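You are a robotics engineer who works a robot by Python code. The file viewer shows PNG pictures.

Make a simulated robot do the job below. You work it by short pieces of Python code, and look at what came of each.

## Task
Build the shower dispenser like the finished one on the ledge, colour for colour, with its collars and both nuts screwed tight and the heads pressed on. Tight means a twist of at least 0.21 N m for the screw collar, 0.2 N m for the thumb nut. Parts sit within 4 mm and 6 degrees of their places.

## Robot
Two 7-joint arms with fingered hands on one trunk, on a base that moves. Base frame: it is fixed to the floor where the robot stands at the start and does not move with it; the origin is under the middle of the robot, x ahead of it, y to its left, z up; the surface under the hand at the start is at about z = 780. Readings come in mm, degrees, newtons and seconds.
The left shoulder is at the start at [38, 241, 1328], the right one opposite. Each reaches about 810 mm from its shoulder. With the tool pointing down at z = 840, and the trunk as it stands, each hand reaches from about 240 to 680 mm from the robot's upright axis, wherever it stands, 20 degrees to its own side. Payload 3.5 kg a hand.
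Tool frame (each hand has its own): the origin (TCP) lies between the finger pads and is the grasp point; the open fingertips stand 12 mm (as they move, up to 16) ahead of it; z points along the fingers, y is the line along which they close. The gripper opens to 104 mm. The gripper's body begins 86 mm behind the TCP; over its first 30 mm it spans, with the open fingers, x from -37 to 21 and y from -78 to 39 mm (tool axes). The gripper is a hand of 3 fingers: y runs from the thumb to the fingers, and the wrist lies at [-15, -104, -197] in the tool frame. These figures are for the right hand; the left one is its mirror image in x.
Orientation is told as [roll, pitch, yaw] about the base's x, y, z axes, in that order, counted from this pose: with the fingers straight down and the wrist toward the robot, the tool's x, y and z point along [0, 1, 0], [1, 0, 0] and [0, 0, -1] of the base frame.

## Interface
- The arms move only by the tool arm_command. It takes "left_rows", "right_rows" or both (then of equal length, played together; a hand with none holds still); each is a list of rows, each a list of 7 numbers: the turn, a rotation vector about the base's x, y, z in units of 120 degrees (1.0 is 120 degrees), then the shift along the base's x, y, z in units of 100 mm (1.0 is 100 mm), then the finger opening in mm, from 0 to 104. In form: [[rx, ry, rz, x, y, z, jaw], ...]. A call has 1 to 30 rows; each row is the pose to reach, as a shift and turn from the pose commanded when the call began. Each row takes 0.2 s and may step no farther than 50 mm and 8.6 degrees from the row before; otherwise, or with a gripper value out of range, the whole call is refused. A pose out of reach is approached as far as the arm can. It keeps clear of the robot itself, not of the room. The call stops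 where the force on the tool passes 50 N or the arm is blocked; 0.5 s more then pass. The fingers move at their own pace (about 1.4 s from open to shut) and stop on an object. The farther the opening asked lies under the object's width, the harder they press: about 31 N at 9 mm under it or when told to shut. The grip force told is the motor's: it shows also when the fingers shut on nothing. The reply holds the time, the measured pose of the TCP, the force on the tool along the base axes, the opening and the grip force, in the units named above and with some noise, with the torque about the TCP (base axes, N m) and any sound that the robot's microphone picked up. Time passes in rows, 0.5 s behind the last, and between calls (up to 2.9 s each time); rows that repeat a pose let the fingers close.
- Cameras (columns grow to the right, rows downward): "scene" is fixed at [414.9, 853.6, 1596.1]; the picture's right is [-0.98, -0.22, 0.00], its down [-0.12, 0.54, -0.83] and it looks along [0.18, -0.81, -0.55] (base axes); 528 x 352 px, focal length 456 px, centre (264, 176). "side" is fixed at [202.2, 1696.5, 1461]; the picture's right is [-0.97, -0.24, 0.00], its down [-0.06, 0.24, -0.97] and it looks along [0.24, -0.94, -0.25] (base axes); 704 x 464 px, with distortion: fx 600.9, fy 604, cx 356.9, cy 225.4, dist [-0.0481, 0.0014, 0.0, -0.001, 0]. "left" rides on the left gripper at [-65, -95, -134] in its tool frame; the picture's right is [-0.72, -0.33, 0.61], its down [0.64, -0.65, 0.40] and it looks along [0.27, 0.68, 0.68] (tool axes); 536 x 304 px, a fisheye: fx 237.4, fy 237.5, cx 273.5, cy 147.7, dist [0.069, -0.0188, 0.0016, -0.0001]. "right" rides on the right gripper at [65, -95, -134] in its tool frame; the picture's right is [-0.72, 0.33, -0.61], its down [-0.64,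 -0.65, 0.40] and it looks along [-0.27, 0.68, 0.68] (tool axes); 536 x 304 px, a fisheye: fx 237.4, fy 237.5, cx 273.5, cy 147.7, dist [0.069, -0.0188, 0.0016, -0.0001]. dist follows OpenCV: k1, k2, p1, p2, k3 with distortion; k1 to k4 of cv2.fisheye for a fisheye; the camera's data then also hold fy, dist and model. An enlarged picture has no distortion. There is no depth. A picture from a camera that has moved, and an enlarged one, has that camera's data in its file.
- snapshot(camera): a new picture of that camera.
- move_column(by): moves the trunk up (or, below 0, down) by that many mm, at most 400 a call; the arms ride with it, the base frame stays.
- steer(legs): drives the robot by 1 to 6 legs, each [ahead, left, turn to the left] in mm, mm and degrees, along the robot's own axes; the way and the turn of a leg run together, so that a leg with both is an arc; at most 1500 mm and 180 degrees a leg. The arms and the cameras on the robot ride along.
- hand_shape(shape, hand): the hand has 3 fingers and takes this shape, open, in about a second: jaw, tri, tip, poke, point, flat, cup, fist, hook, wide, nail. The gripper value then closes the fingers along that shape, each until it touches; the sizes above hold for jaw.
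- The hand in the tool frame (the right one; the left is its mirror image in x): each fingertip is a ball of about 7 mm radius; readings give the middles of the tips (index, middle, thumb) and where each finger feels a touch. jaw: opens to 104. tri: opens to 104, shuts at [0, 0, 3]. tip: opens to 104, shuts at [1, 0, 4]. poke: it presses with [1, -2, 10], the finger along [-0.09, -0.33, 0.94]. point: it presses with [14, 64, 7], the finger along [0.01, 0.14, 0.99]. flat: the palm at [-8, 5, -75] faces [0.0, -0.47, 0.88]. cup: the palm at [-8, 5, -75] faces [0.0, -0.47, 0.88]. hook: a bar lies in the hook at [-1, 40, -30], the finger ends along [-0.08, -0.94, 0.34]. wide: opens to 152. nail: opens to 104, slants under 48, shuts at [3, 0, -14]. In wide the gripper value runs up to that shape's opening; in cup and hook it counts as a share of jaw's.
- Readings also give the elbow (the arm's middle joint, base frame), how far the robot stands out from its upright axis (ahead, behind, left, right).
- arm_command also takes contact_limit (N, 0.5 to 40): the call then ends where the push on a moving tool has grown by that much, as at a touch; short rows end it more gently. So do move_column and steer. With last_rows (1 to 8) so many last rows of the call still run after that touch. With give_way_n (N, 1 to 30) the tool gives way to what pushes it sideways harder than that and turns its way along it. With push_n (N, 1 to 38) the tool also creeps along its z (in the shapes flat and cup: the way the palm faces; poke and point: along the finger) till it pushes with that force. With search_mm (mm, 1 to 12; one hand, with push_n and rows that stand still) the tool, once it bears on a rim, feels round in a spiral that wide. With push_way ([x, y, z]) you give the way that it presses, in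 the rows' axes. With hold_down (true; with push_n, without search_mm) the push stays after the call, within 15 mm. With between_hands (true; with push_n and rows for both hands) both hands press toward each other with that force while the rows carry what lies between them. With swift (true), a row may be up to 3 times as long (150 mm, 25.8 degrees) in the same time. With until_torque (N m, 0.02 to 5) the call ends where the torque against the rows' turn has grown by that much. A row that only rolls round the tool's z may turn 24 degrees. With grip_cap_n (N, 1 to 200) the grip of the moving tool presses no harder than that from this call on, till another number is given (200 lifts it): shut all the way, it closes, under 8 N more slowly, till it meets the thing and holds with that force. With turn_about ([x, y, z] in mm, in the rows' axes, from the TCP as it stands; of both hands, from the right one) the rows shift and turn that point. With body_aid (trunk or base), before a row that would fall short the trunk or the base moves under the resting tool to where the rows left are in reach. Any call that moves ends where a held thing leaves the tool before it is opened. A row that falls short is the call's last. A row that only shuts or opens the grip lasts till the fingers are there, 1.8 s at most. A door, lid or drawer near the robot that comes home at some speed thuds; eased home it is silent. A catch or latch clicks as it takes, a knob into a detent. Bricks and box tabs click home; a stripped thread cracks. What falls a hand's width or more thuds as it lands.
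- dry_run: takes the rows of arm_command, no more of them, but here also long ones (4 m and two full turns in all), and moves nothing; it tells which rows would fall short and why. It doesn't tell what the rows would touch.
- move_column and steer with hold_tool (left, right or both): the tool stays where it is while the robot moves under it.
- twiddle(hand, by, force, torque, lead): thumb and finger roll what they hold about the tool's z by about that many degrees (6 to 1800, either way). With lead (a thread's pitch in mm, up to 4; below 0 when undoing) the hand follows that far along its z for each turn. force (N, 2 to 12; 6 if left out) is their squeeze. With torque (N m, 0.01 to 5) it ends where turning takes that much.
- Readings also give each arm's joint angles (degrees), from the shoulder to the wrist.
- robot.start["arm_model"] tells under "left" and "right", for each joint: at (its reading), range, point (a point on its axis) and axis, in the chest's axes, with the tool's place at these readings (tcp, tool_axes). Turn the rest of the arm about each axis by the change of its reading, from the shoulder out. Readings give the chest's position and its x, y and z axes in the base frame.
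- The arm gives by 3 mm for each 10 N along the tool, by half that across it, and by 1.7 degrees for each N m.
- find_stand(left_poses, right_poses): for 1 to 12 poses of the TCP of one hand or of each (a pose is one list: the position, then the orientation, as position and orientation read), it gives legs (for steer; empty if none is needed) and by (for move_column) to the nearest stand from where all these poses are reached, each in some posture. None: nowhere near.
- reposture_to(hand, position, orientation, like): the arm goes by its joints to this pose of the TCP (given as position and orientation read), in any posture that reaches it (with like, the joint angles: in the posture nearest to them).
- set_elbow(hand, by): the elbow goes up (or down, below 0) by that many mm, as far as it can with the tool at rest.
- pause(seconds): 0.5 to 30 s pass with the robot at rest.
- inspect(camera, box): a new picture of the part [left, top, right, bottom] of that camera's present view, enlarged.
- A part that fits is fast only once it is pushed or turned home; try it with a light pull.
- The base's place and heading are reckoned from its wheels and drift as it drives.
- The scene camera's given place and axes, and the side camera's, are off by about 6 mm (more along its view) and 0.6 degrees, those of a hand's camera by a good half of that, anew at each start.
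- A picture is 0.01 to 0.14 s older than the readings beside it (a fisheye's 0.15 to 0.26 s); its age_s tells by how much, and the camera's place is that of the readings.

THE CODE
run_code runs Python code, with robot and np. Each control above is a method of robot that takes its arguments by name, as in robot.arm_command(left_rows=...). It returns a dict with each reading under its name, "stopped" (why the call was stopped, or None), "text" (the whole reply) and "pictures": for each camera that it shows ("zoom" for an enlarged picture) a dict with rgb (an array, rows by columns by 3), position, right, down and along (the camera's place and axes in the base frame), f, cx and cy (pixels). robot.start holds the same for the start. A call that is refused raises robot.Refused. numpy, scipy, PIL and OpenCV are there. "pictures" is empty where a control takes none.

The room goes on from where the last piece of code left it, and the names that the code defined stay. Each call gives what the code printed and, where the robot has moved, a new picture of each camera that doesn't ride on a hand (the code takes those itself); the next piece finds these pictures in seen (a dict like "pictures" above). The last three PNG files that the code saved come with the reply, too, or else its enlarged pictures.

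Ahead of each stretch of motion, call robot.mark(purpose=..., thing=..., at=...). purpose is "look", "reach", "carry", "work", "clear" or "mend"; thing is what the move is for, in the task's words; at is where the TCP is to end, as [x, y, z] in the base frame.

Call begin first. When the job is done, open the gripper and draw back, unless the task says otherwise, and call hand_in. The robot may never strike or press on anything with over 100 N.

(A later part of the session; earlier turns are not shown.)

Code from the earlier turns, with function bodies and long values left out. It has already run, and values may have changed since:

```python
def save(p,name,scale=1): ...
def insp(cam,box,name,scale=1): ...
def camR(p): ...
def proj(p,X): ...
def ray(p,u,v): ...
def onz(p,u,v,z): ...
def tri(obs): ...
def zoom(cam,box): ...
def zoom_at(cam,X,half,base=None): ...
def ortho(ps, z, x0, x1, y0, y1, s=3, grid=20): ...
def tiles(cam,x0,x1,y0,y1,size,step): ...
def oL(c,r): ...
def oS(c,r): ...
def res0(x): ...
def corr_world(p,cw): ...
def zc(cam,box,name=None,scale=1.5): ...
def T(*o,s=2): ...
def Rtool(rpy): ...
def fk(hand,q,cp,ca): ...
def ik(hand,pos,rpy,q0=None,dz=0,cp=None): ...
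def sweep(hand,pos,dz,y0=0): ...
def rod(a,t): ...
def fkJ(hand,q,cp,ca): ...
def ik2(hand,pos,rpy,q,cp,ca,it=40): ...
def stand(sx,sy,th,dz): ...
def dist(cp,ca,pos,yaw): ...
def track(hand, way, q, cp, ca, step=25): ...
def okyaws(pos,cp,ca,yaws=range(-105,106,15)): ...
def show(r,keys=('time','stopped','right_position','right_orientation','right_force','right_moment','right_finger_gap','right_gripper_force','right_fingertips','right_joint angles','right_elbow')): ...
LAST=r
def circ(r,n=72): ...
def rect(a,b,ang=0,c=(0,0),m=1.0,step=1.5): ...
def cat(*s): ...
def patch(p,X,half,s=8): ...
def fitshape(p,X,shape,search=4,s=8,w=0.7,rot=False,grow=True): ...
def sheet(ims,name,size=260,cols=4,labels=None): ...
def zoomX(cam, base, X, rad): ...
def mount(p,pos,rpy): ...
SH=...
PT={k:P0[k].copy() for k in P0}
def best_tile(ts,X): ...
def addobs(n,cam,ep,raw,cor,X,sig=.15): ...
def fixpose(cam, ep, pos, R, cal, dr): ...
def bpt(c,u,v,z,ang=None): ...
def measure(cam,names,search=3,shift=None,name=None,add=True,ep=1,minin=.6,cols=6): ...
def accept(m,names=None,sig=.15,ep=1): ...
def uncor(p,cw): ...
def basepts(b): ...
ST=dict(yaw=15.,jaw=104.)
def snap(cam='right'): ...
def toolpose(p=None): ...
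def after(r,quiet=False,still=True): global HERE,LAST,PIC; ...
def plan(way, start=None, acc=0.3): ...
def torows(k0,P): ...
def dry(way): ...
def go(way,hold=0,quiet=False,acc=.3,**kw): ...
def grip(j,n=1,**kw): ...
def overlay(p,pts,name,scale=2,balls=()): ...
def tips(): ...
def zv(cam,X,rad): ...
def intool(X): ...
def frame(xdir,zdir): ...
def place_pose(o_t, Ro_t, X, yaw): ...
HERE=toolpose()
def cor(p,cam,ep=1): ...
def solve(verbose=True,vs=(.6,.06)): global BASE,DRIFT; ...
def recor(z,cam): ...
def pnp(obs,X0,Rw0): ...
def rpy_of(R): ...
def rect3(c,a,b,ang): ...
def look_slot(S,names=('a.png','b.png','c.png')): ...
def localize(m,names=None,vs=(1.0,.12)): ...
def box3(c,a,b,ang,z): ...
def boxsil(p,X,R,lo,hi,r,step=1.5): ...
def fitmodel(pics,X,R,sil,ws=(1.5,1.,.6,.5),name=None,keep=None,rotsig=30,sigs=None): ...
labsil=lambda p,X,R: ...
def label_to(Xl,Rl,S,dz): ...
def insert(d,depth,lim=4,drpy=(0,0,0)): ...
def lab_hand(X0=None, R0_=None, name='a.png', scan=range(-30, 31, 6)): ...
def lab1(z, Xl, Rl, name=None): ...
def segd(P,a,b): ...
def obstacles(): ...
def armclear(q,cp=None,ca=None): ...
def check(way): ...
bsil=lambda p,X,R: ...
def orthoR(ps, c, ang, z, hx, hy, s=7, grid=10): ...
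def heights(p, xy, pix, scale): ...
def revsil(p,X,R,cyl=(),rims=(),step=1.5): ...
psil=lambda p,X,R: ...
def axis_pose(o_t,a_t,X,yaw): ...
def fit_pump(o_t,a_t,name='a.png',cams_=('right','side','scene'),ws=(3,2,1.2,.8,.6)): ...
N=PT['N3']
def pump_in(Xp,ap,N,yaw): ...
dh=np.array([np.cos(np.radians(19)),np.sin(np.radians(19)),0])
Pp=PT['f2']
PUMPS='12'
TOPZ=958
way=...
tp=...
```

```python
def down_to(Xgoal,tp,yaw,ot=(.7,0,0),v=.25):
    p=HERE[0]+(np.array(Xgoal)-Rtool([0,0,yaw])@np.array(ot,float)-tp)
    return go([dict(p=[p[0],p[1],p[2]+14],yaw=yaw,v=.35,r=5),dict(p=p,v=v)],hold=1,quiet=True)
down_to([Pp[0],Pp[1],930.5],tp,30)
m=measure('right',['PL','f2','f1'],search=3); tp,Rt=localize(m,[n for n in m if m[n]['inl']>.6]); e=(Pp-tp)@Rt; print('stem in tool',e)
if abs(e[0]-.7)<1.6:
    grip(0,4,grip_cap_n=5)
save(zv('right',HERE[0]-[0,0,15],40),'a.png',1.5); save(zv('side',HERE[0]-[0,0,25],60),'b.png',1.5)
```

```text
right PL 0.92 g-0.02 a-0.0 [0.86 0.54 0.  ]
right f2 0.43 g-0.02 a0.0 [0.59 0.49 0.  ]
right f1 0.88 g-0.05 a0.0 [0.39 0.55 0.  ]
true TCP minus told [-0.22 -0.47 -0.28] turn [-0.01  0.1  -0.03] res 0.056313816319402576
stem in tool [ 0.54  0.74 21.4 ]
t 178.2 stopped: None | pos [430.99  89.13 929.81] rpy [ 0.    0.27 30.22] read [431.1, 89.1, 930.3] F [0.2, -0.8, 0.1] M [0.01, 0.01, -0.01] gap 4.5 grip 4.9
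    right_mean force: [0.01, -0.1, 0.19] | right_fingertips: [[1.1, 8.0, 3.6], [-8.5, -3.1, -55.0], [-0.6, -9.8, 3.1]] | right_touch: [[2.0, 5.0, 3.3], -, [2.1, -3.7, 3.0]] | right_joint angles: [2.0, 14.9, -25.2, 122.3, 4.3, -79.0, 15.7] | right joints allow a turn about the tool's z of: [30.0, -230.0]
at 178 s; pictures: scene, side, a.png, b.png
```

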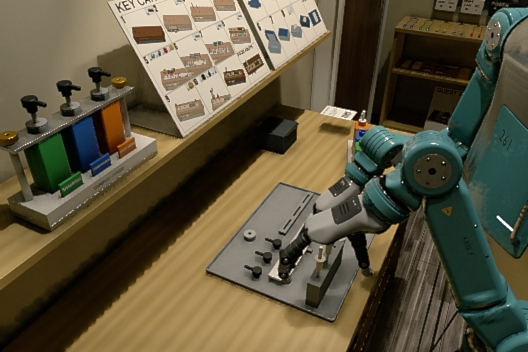

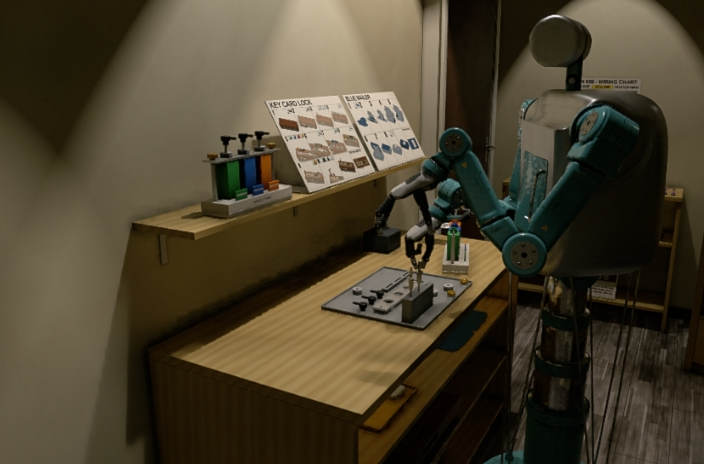

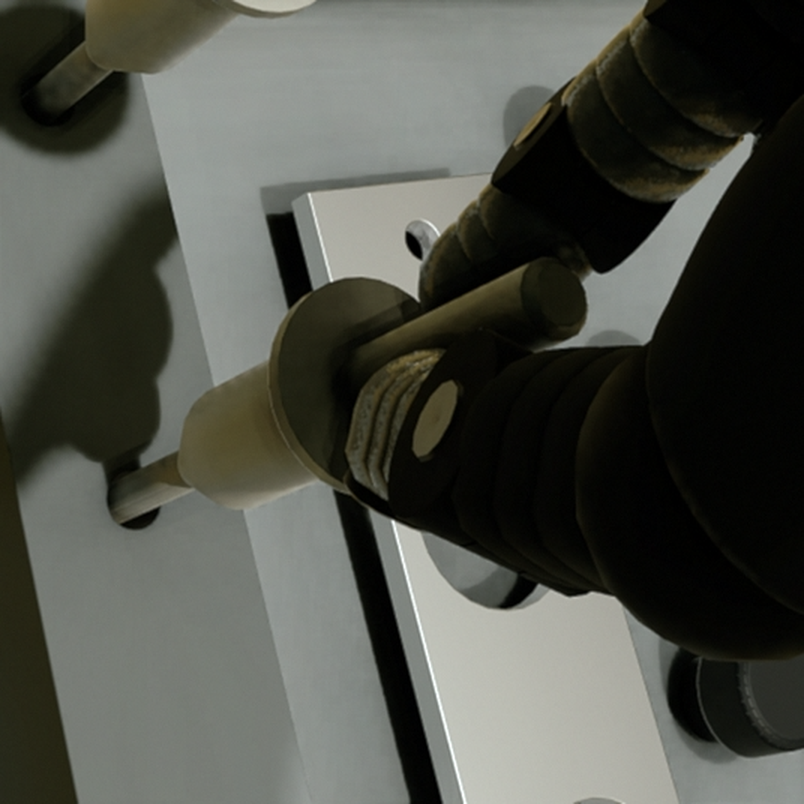

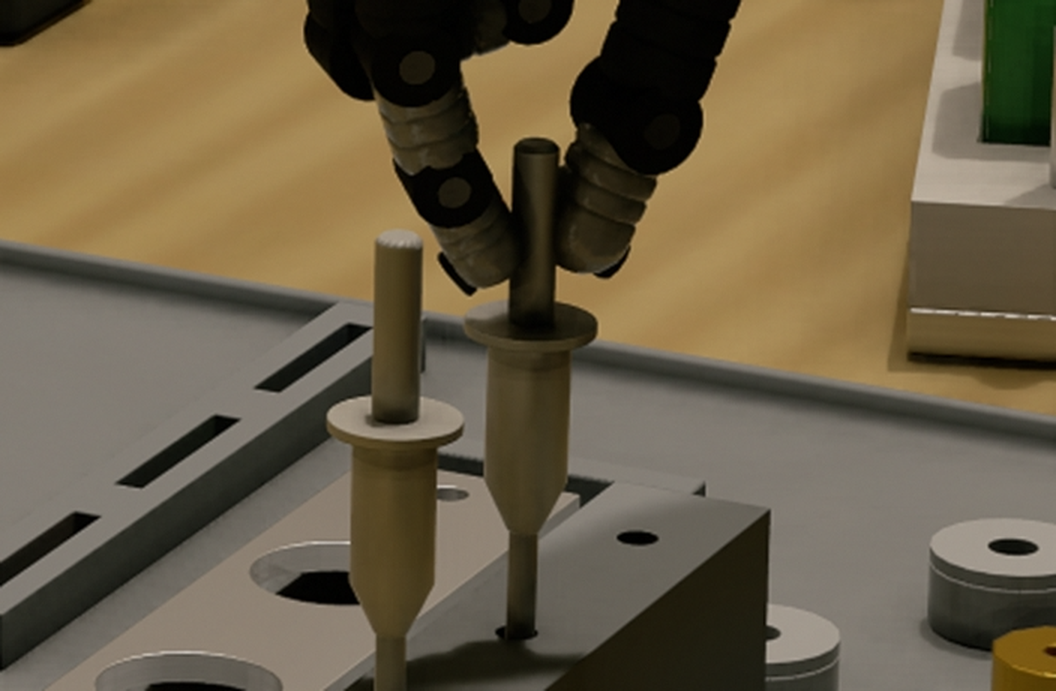

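```python
m=measure('right',['PL','f1'],search=3); tp,Rt=localize(m)
psil2=lambda p,X,R: revsil(p,X,R,[(9,28,7.1),(42,53,2.5),(-30,-22,4)],[(2,11.4,'near'),(0,11.4,'far'),(-32,3.6,'far')])
pics=[zv('right',HERE[0]-[0,0,20],42),zv('side',HERE[0]-[0,0,25],55)]
Xp,Rp=fitmodel(pics,Pp+[-1.5,1.5,0],Rt,psil2,ws=(3,2,1.2,.8,.6),name='a.png'); ap=Rp[:,2]
print(Xp-Pp,ap,'stem at tip height in tool',(Xp-18*ap-tp)@Rt)
```

```text
right PL 0.69 g-0.04 a0.0 [0.74 0.64 0.  ]
right f1 0.88 g-0.06 a0.0 [0.34 0.54 0.  ]
true TCP minus told [-0.15 -0.44 -0.23] turn [-0.02  0.01 -0.01] res 0.006821585561176846
inliers [(60, 79), (83, 95)]
[-1.06  0.55  1.31] [ 0.01  0.   -1.  ] stem at tip height in tool [ 1.62 -0.18  2.02]
at 178 s; pictures: a.png
```

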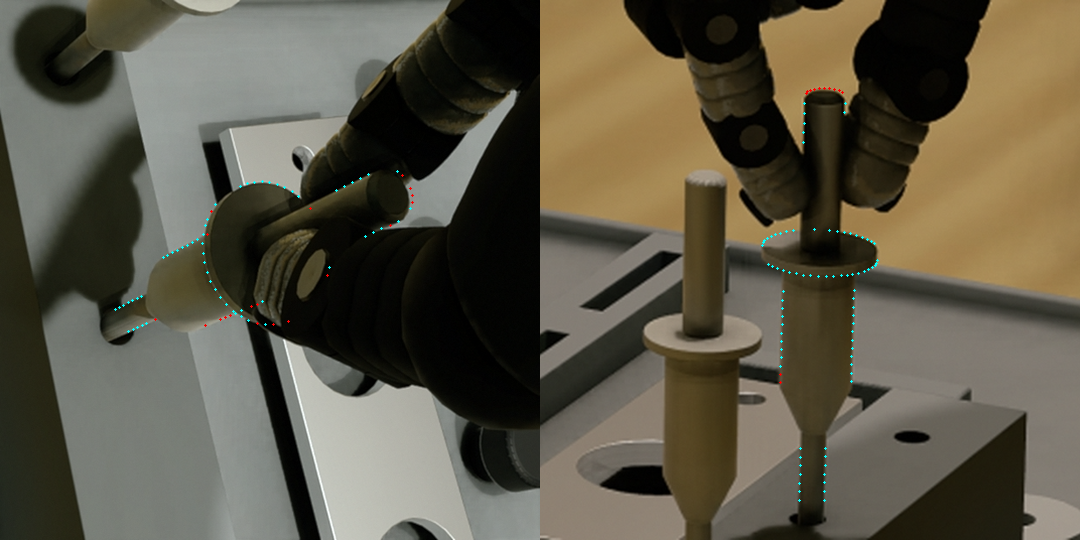

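```python
N=PT['N2']; robot.mark(purpose='carry',thing='pump',at=[N[0],N[1],947])
o_t=(Xp-tp)@Rt; a_t=ap@Rt
go([dict(d=[0,0,52],v=.25)],hold=2)
def refit_pump(o_t,a_t,feats,name='a.png',cams_=('right','side'),ws=(3,2,1.2,.8,.6),sil=None):
    m=measure('right',feats,search=3); tp,Rt=localize(m)
    X=tp+Rt@o_t; a=Rt@a_t; pics=[zv(c,X+a*(25 if c=='right' else 45),52 if c=='right' else 80) for c in cams_]
    Xp,Rp=fitmodel(pics,X,frame(Rt[:,0],a),sil or psil,ws=ws,name=name); ap=Rp[:,2]
    print('stem at tips',(Xp-18*ap-tp)@Rt,'axis in tool',ap@Rt); return Xp,ap,(Xp-tp)@Rt,ap@Rt
Xp,ap,o_t,a_t=refit_pump(o_t,a_t,['PL','f1','H1','H2'])
```

```text
t 179.9 stopped: None | pos [430.72  89.47 981.36] rpy [-0.01  0.26 30.23] read [430.3, 90.4, 982.8] F [-0.2, 0.2, -0.5] M [-0.02, 0.0, -0.01] gap 4.5 grip 4.7
    right_mean force: [-0.43, 0.01, -0.15] | right_fingertips: [[1.1, 8.0, 3.6], [-7.9, -3.6, -55.3], [-0.6, -9.8, 3.1]] | right_touch: [[2.3, 3.9, 3.7], -, [2.1, -4.3, 2.9]] | right_joint angles: [6.6, 13.8, -24.3, 129.1, 6.2, -90.4, 15.6] | right joints allow a turn about the tool's z of: [40.0, -230.0]
right PL 0.56 g-0.23 a0.0 [0.11 0.27 0.  ]
right f1 0.89 g-0.10 a0.0 [-0.08 -0.1   0.  ]
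right H1 0.82 g0.06 a-0.0 [0.23 0.05 0.  ]
right H2 0.99 g0.04 a0.0 [ 0.37 -0.02  0.  ]
true TCP minus told [-0.07  0.03  0.13] turn [ 0.03  0.05 -0.07] res 0.04116014300608129
inliers [(101, 117), (137, 143)]
stem at tips [ 1.5  -0.12  2.11] axis in tool [-0.01  0.01  1.  ]
at 180 s; pictures: scene, side, a.png
```

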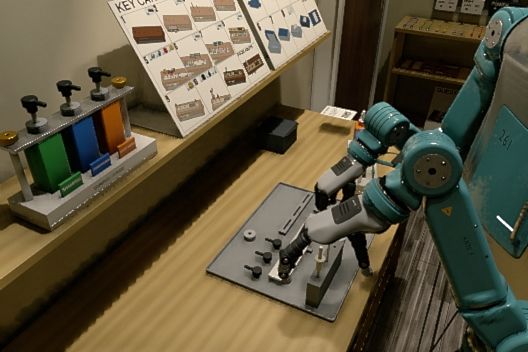

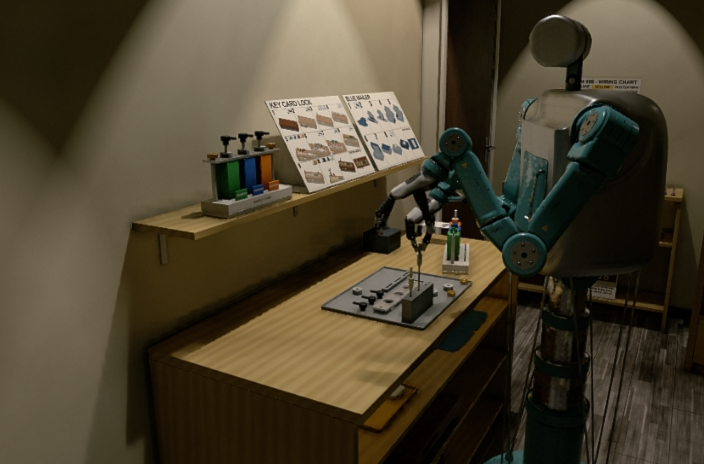

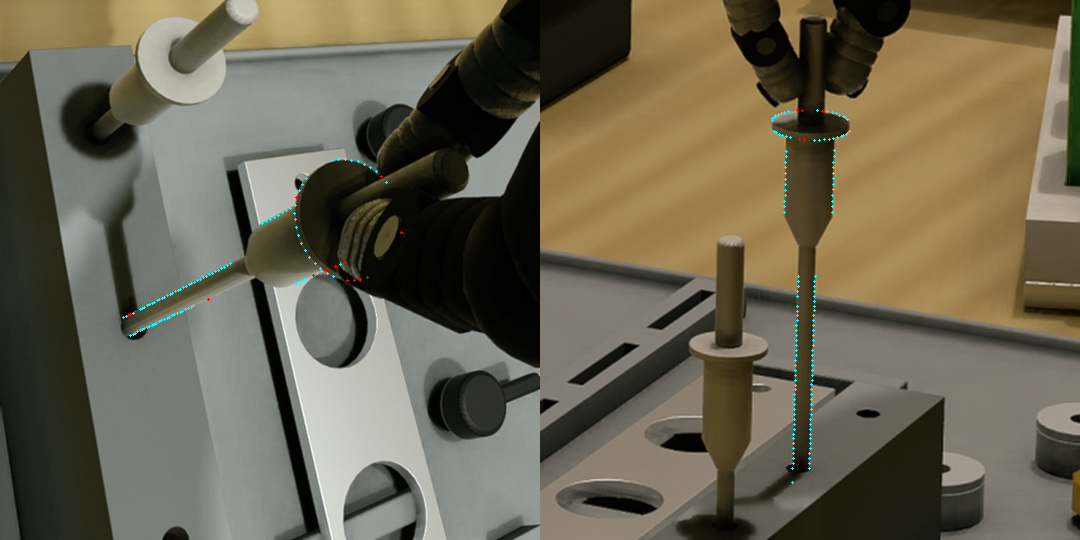

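```python
def carry_pump(N,o_t,a_t,lift):
    p,rpy=axis_pose(o_t,a_t,N+[0,0,126+10],20)
    way=[dict(d=[0,0,lift],v=.3,r=6),dict(d=[14,-40,28],v=.7,r=25),dict(p=[460,-230,1094],rpy=[rpy[0],rpy[1],25],r=70),dict(p=[p[0]+18,p[1]+6,1094],rpy=rpy,r=25),dict(p=p,v=.4)]
    if check(way): go(way,hold=2,acc=.2); return True
if carry_pump(N,o_t,a_t,26):
    Xp,ap,o_t,a_t=refit_pump(o_t,a_t,['T1','N1','cC','cB','n2','PR','H3'],cams_=('right','side','scene'),ws=(5,3,2,1.2,.8,.6))
    m2=measure('right',['N2']); print('flange',Xp-N,'axis',ap,'tip',Xp+126*ap-N)
```

```text
17 rows; arm clearance 176, lowest elbow 1040; every row is in reach
t 184.0 stopped: None | pos [ 378.58 -421.13 1079.92] rpy [ 0.47  0.21 20.04] read [379.0, -420.8, 1081.3] F [0.9, -0.2, 0.3] M [-0.02, -0.02, -0.04] gap 4.5 grip 4.8
    right_mean force: [0.29, 0.3, -0.1] | right_fingertips: [[1.1, 8.0, 3.6], [-7.9, -3.6, -55.3], [-0.6, -9.8, 3.1]] | right_touch: [[2.6, 4.2, 4.7], -, [1.7, -4.2, 3.1]] | right_joint angles: [-24.0, 38.7, 74.8, 103.7, 73.4, -98.8, -39.4] | right joints allow a turn about the tool's z of: [90.0, -120.0]
right T1 0.85 g-0.54 a-0.0 [ 0.33 -0.58  0.  ]
right N1 0.97 g0.00 a0.0 [ 0.66 -0.31  0.  ]
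right cC 0.86 g-0.18 a0.0 [ 0.15 -0.99  0.  ]
right cB 0.85 g-0.19 a0.0 [-0.07 -1.4   0.  ]
right n2 0.86 g-0.03 a0.0 [ 0.31 -0.99  0.  ]
right PR 0.92 g-0.07 a0.0 [-0.11 -1.02  0.  ]
right H3 0.90 g-0.00 a0.0 [-0.34 -1.29  0.  ]
true TCP minus told [-0.83  0.05  0.35] turn [ 0.1  -0.03 -0.07] res 0.14944766224523676
inliers [(130, 140), (125, 132), (116, 132)]
stem at tips [ 1.35 -0.03  2.94] axis in tool [-0.   -0.01  1.  ]
right N2 0.89 g0.01 a0.0 [ 0.22 -0.34  0.  ]
flange [ -0.6    1.81 134.95] axis [-0.01  0.   -1.  ] tip [-2.33  1.87  8.96]
at 184 s; pictures: scene, side, a.png
```

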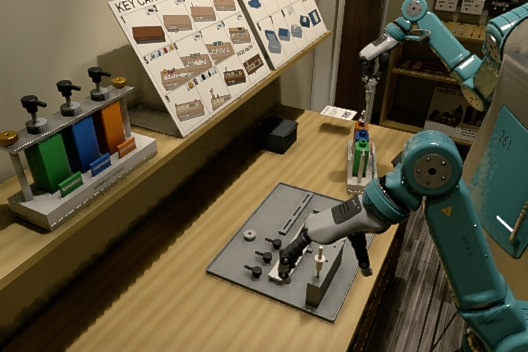

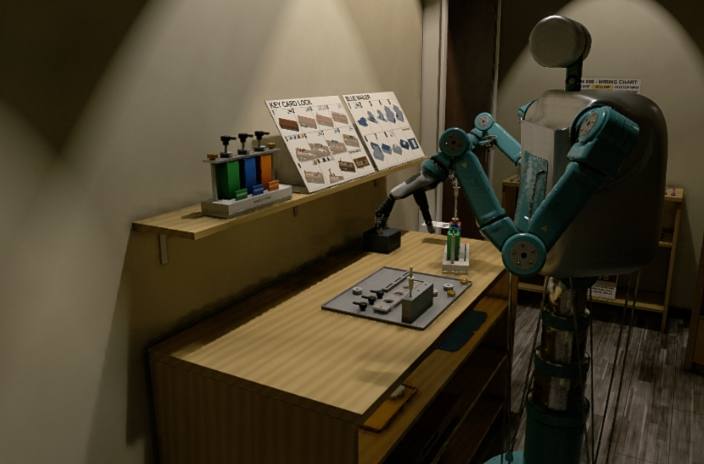

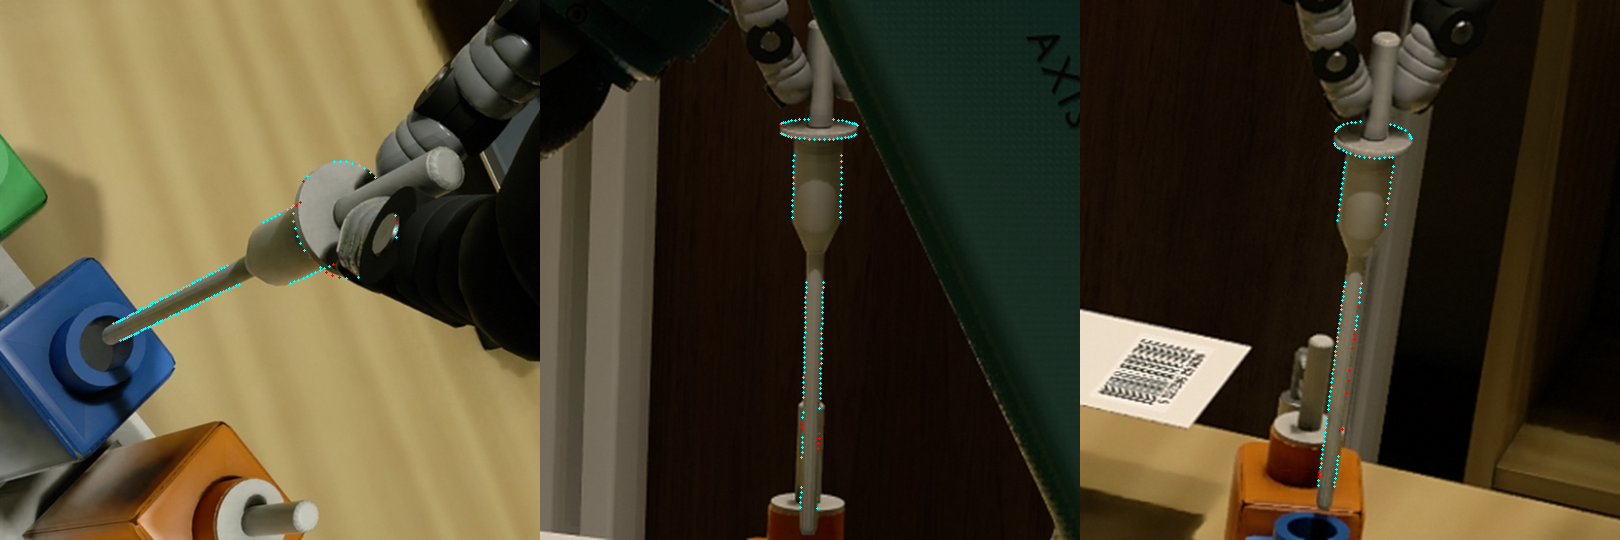

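```python
import inspect as _i
o2,a2=pump_in(Xp,ap,N,20)
save(zv('right',N+[0,0,10],50),'a.png',1); save(zv('side',N+[0,0,10],70),'b.png',1)
```

```text
t 188.9 stopped: stopped in row 10 (right hand): the force on the tool changed by as much as was asked; the commanded pose now lies on the row's line, as far along as the tool got | pos [ 378.21 -425.19  946.68] rpy [ 0.39 -0.79 20.08] read [379.5, -424.0, 946.2] F [0.7, -0.6, 1.6] M [0.0, 0.01, -0.02] gap 3.7 grip 5.0
    right_fingertips: [[1.1, 8.0, 3.6], [-8.6, -2.9, -57.2], [0.3, -9.3, 2.6]] | right_touch: [[2.2, 2.6, 3.6], -, [0.3, -4.4, 3.1]] | right_joint angles: [-21.6, 28.5, 64.7, 91.9, 67.1, -83.4, -56.2] | right joints allow a turn about the tool's z of: [270.0, -140.0] | stopped in row 10 (right hand): the force on the tool changed by as much as was asked; the commanded pose now lies on the row's line, as far along as the tool got
at 189 s; pictures: scene, side, a.png, b.png
```

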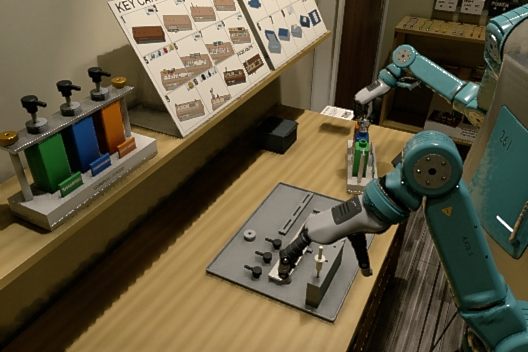

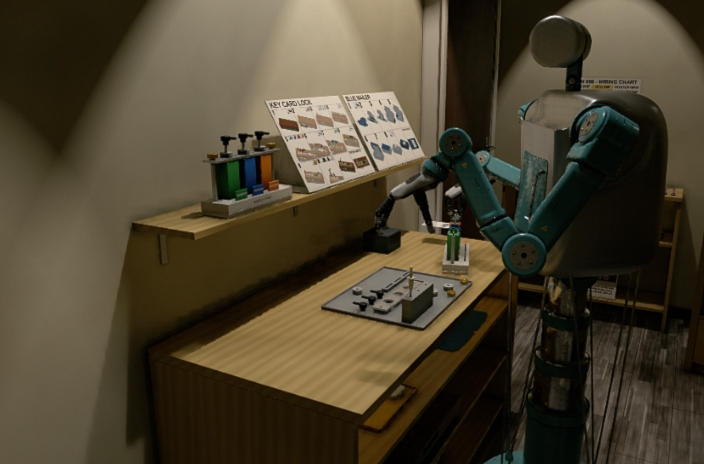

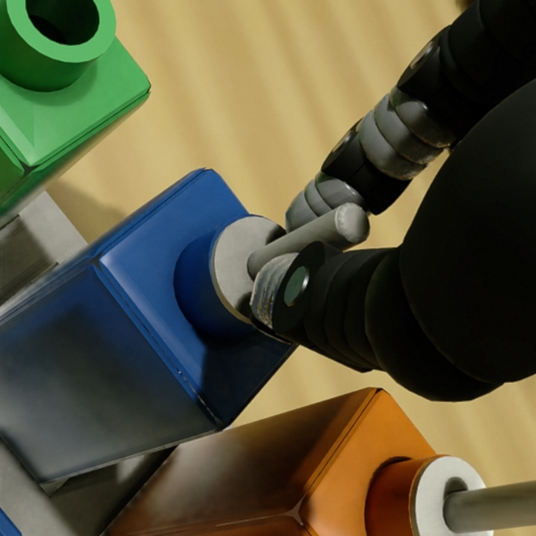

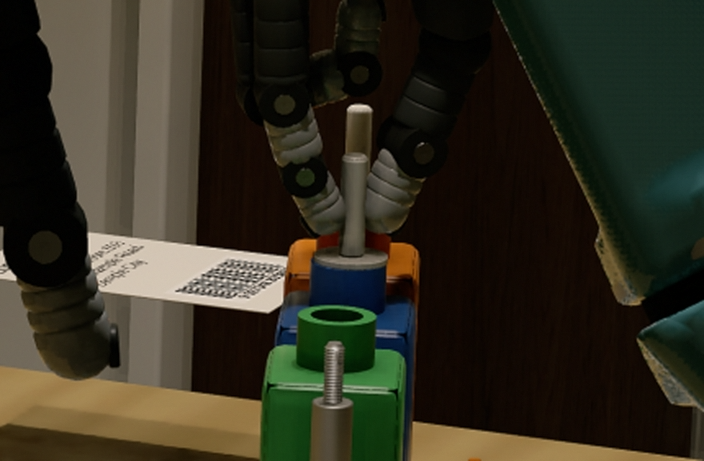

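```python
robot.mark(purpose='clear',thing='pump',at=[378,-425,995])
grip(28,1)
print(PUMPS,TOPZ,PT['f1'])
f=PT['f1']
way=[dict(d=[0,0,48],v=.4,r=12),dict(p=[460,-230,1015],yaw=25,r=80),dict(p=[f[0],f[1]-10,1000],yaw=30,r=25),dict(p=[f[0],f[1],965],rpy=[0,0,30],v=.5)]
print(check(way))
```

```text
t 190.6 stopped: None | pos [ 377.51 -423.95  946.83] rpy [ 0.41 -0.84 20.06] read [377.9, -423.7, 945.0] F [-0.2, -0.9, -0.8] M [0.0, -0.01, -0.01] gap 25.8 grip 0.0
    right_mean force: [-0.05, 0.37, 0.41] | right_fingertips: [[0.3, 20.3, 4.1], [-9.0, -4.4, -48.3], [0.2, -21.9, 3.5]] | right_joint angles: [-21.7, 28.5, 64.8, 91.9, 67.2, -83.5, -56.3] | right joints allow a turn about the tool's z of: [270.0, -140.0]
12 958 [444.91 141.59 908.24]
18 rows; arm clearance 163, lowest elbow 1034; every row is in reach
True
at 191 s; pictures: scene, side
```

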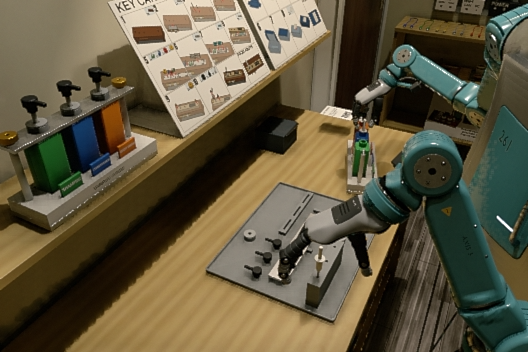

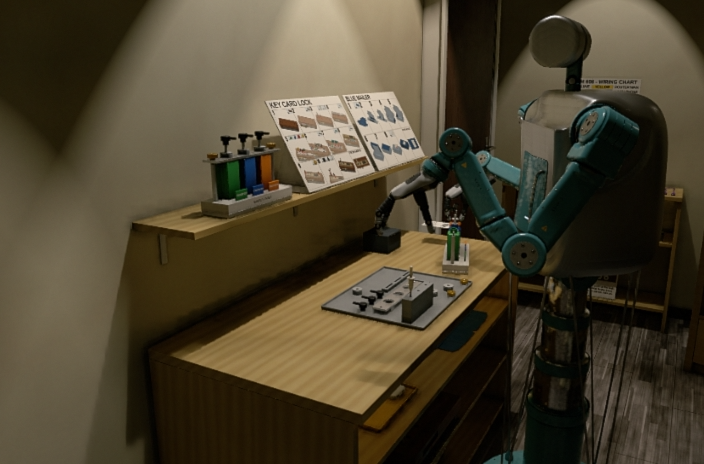

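```python
robot.mark(purpose='reach',thing='pump',at=[445,141.6,930.5])
go(way,hold=2)
print([ (k,SH[k] if not hasattr(SH[k],'shape') else SH[k].shape) for k in SH][:3]); print(list(SH))
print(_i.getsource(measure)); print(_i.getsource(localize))
save(PIC,'a.png',2)
```

```text
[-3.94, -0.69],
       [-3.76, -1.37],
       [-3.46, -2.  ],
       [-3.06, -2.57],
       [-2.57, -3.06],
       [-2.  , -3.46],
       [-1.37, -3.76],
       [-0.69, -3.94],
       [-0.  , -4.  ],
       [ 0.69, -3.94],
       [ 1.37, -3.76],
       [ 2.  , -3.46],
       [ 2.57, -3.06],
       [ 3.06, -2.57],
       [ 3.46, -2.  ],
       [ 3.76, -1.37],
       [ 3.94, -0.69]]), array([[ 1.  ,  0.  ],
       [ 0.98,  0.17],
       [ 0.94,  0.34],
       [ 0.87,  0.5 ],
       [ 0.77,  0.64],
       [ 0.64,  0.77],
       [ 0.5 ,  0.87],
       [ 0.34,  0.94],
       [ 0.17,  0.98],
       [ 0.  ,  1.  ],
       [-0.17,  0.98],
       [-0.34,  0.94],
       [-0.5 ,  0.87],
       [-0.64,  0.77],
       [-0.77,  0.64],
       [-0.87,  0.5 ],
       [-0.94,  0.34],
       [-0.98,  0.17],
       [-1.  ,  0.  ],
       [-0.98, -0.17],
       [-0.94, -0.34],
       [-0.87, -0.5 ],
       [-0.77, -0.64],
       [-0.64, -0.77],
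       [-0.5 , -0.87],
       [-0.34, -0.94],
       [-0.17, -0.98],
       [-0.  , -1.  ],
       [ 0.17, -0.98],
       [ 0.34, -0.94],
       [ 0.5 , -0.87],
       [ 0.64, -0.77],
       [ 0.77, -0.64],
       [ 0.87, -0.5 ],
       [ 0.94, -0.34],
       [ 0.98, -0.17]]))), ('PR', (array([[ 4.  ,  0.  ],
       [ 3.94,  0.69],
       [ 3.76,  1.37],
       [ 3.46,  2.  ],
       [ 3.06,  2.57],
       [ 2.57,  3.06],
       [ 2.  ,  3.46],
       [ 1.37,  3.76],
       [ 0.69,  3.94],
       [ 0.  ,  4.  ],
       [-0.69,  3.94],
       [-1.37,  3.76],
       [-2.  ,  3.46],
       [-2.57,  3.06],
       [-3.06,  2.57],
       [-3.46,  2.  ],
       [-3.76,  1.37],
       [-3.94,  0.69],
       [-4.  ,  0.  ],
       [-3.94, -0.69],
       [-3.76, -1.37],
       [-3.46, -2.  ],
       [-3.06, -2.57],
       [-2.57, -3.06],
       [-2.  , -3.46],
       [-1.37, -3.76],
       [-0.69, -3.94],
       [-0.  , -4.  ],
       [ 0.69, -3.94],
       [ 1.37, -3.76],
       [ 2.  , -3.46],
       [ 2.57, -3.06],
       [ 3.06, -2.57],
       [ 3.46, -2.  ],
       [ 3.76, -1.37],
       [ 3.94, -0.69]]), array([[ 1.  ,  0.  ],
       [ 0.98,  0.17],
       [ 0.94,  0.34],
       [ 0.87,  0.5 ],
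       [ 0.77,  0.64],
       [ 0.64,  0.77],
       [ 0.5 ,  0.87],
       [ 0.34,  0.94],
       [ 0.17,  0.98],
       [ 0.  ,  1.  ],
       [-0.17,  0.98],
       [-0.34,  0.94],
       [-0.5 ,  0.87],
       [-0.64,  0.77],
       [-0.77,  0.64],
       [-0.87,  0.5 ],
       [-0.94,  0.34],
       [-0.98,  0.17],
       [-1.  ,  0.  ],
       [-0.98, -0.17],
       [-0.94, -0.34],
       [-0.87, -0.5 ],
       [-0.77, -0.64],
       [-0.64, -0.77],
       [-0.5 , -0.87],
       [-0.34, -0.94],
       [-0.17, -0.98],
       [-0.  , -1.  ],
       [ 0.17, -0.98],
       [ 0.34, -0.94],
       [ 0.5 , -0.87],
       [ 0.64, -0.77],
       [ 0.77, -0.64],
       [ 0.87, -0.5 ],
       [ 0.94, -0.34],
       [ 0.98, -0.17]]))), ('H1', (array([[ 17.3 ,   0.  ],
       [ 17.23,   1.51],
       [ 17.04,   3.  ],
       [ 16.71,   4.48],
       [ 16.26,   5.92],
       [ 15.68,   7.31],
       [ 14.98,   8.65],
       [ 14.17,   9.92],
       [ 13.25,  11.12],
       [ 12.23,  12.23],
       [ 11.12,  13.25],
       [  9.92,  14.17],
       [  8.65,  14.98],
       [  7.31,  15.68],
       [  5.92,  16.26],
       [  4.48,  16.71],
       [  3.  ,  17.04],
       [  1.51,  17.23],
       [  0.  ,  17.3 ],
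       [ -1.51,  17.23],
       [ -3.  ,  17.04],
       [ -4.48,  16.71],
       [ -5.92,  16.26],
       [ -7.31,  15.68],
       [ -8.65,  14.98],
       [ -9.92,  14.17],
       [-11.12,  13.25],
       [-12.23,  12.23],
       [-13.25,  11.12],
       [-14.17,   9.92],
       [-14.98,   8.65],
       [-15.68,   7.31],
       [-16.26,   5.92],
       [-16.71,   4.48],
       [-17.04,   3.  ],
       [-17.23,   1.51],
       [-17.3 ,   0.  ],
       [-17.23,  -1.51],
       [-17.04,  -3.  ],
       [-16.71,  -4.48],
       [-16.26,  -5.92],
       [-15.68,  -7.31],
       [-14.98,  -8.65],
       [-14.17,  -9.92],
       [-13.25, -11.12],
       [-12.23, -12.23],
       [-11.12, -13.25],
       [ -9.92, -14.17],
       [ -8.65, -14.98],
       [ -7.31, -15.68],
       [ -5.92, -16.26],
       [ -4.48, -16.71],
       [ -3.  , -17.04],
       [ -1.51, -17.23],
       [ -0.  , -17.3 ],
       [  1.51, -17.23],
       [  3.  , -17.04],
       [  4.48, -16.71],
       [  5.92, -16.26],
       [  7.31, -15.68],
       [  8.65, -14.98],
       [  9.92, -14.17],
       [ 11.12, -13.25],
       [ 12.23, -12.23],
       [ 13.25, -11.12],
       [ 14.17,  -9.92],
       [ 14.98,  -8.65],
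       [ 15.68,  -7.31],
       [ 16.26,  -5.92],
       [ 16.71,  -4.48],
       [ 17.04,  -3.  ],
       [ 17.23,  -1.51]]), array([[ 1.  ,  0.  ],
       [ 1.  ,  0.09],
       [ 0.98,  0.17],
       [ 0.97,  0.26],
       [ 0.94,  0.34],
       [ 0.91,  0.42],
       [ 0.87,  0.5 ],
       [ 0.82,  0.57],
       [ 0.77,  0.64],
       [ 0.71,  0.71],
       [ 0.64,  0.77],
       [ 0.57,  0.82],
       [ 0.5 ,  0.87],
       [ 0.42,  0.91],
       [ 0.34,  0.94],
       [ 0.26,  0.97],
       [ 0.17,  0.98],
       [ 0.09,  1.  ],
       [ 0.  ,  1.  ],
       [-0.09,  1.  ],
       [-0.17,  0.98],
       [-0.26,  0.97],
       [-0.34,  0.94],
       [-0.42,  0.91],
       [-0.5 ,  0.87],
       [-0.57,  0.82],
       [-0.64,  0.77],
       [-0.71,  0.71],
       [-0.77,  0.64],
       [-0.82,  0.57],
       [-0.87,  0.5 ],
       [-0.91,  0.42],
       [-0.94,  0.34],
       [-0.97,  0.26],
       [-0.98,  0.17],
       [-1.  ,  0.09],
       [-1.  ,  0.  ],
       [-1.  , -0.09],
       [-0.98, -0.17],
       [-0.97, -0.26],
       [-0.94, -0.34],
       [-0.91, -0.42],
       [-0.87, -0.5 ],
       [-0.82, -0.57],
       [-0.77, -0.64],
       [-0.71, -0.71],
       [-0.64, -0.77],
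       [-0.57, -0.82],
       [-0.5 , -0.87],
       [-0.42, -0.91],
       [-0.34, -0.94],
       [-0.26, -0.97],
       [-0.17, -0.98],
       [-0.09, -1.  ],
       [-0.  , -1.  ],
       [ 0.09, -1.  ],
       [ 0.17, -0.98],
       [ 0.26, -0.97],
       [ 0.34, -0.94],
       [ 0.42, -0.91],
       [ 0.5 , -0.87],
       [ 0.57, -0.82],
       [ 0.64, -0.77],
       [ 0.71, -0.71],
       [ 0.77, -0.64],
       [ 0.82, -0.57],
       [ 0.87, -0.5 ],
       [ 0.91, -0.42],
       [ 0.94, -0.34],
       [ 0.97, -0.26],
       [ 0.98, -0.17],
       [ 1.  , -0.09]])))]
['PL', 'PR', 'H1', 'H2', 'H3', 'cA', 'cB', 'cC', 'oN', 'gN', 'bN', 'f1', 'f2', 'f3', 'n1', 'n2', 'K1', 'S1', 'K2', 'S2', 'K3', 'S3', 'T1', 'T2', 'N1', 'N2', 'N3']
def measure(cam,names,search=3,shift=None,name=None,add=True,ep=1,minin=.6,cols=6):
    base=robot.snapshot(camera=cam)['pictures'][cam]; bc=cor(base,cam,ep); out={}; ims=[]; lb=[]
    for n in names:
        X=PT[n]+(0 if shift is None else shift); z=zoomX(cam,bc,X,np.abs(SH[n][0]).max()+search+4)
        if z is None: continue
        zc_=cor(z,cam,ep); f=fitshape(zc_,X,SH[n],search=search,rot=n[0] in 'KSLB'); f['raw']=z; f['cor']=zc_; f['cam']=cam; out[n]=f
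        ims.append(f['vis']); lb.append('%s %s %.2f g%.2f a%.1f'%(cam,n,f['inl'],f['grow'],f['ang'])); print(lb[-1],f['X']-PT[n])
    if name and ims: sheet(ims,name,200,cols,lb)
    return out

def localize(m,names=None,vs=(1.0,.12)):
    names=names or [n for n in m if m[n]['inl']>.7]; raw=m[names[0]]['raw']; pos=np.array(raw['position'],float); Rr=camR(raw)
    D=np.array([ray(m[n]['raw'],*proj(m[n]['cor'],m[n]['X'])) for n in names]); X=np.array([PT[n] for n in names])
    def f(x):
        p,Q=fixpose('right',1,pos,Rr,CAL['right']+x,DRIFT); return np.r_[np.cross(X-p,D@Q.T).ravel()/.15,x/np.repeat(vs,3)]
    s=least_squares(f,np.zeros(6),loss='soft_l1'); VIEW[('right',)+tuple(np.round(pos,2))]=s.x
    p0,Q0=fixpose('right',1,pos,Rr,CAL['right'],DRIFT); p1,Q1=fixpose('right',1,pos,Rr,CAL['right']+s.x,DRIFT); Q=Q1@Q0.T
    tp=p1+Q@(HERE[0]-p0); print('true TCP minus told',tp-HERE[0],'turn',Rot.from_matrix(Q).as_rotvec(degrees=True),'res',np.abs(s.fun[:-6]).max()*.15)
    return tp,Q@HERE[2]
at 195 s; pictures: scene, side, a.png
```

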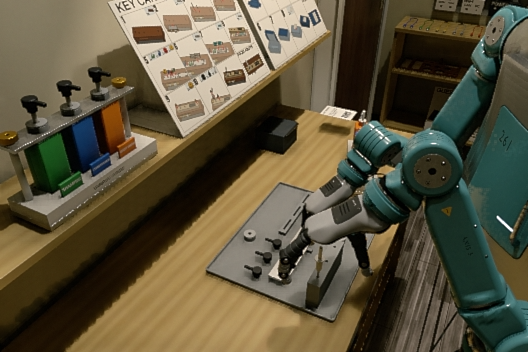

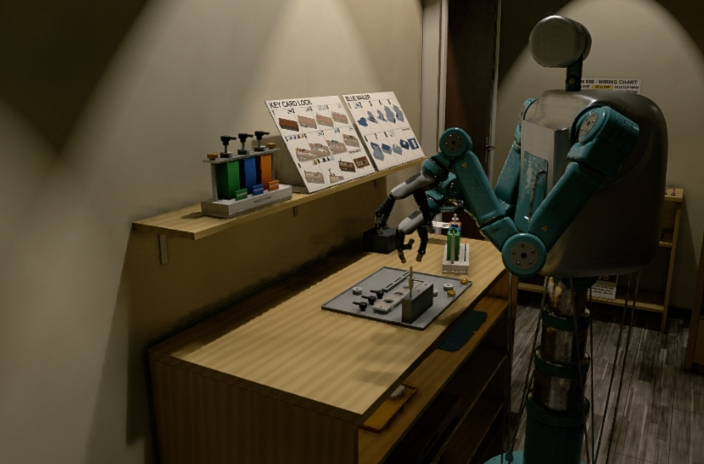

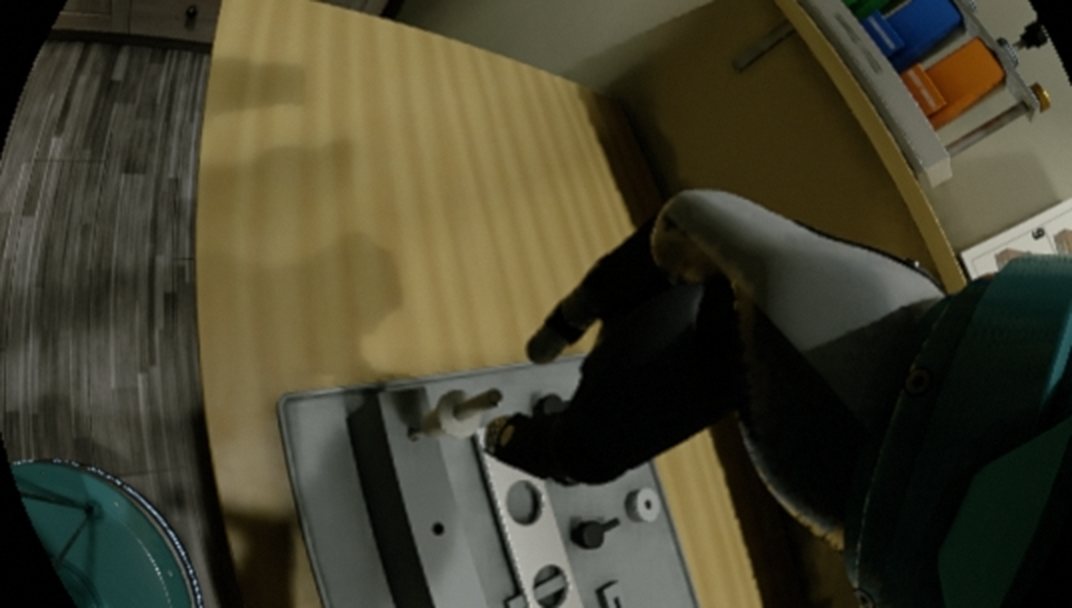

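```python
print(HERE[0],HERE[1])
m=measure('right',['f1','H1','H2','cA'],search=3,name='b.png'); tp,Rt=localize(m)
pics=[zv(c,PT['f1']+[0,0,-5],45 if c=='right' else 70) for c in ('right','side','scene')]
Xp,Rp=fitmodel(pics[:2],PT['f1'],frame(np.array([1.,0,0]),np.array([0,0,-1.])),psil,ws=(3,2,1.2,.8,.6),name='a.png'); print(Xp,Rp[:,2],'stem',Xp-18*Rp[:,2],tp)
```

```text
[444.54 139.84 963.63] [ 0.04  0.3  29.61]
right f1 0.69 g-0.02 a-0.0 [-1.52  0.09  0.  ]
right H1 0.96 g0.05 a0.0 [-1.33  0.28  0.  ]
right H2 0.94 g0.02 a0.0 [-1.35  0.35  0.  ]
right cA 1.00 g-0.09 a0.0 [-1.27  0.26  0.  ]
true TCP minus told [ 1.16 -0.27  0.08] turn [ 0.   -0.01  0.02] res 0.056681168592348286
inliers [(58, 70), (71, 73)]
[444.95 141.52 908.39] [-0.   -0.01 -1.  ] stem [444.96 141.62 926.39] [445.71 139.56 963.71]
at 195 s; pictures: b.png, a.png
```

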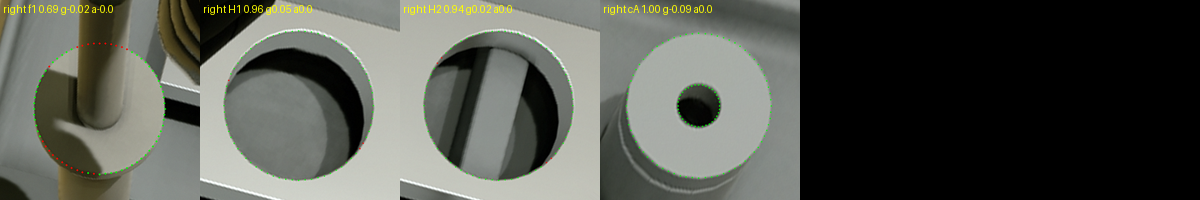

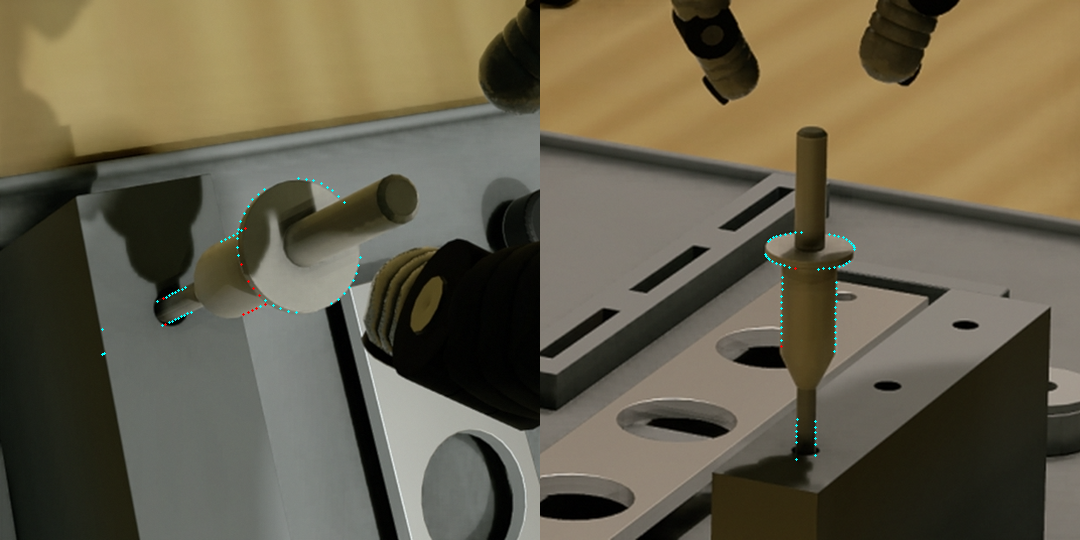

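```python
down_to([445.0,141.6,930.5],tp,30)
m=measure('right',['H1','H2','cA'],search=3); tp,Rt=localize(m)
print('stem in tool',(np.array([444.96,141.62,926.4])-tp)@Rt, LAST['right_fingertips'])
save(zv('right',np.array([445,141.6,925]),40),'a.png',1)
```

```text
right H1 0.90 g-0.06 a0.0 [-1.84  1.23  0.  ]
right H2 0.97 g-0.07 a0.0 [-1.63  1.58  0.  ]
right cA 0.99 g-0.14 a-0.0 [-2.3   1.78  0.  ]
true TCP minus told [ 0.92 -0.74  1.04] turn [-0.03 -0.04 -0.05] res 0.05817566651583661
stem in tool [ 1.63 -1.44  5.62] [[0.3, 20.3, 4.1], [-9.0, -4.0, -46.9], [0.2, -21.9, 3.5]]
at 196 s; pictures: scene, side, a.png
```

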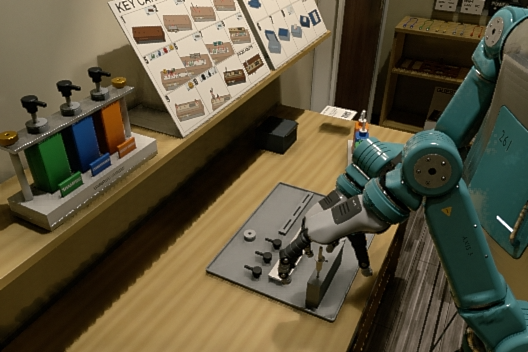

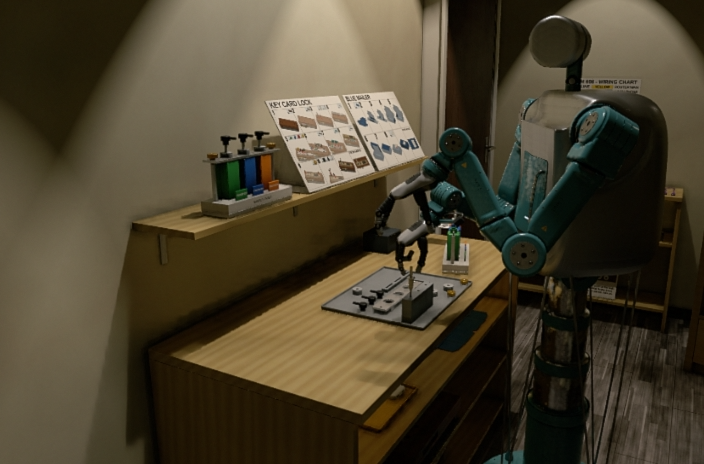

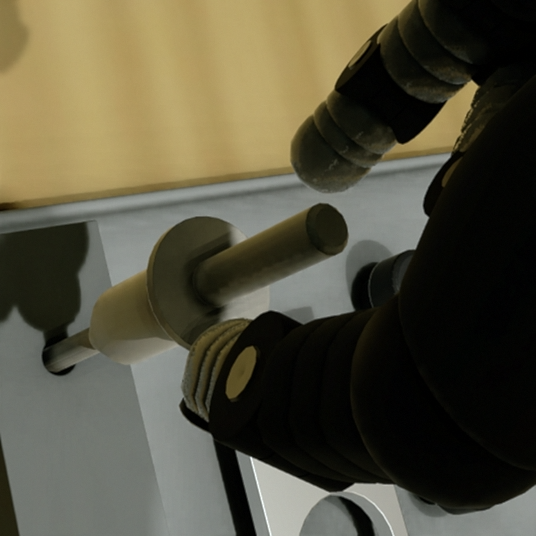

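```python
d=Rt@np.array([0.8,-1.0,0.8])
r=robot.arm_command(right_rows=[[0,0,0,*(d/100),28]]+[[0,0,0,*(d/100),0]]*4,grip_cap_n=5); ST['jaw']=0.; after(r)
save(zv('right',np.array([445,141.6,925]),40),'a.png',1)
Xp,ap,o_t,a_t=refit_pump(np.array([1.3,0,22.5]),np.array([0,0,1.]),['H1','H2','cA'],name='b.png')
```

```text
t 198.0 stopped: None | pos [445.08 142.29 931.3 ] rpy [-0.06 -0.27 30.14] read [444.3, 144.5, 930.8] F [-0.7, 0.0, 0.5] M [0.0, 0.0, -0.03] gap 4.0 grip 5.3
    right_mean force: [-0.22, 0.14, 0.02] | right_fingertips: [[1.0, 7.1, 3.9], [-9.2, -3.2, -53.9], [-0.8, -10.9, 3.9]] | right_touch: [[0.7, 3.2, 3.7], -, [0.0, -4.3, 2.3]] | right_joint angles: [11.2, 12.3, -34.3, 114.5, 1.2, -79.5, 23.1] | right joints allow a turn about the tool's z of: [40.0, -220.0]
right H1 0.96 g0.11 a0.0 [1.05 0.28 0.  ]
right H2 0.97 g0.09 a0.0 [1.04 0.03 0.  ]
right cA 0.99 g-0.02 a0.0 [1.66 0.03 0.  ]
true TCP minus told [-0.3  -0.48 -0.66] turn [ 0.    0.06 -0.05] res 0.02234782348557474
inliers [(47, 66), (103, 108)]
stem at tips [-0.29 -1.22  3.03] axis in tool [-0. -0.  1.]
at 198 s; pictures: scene, side, a.png, b.png
```

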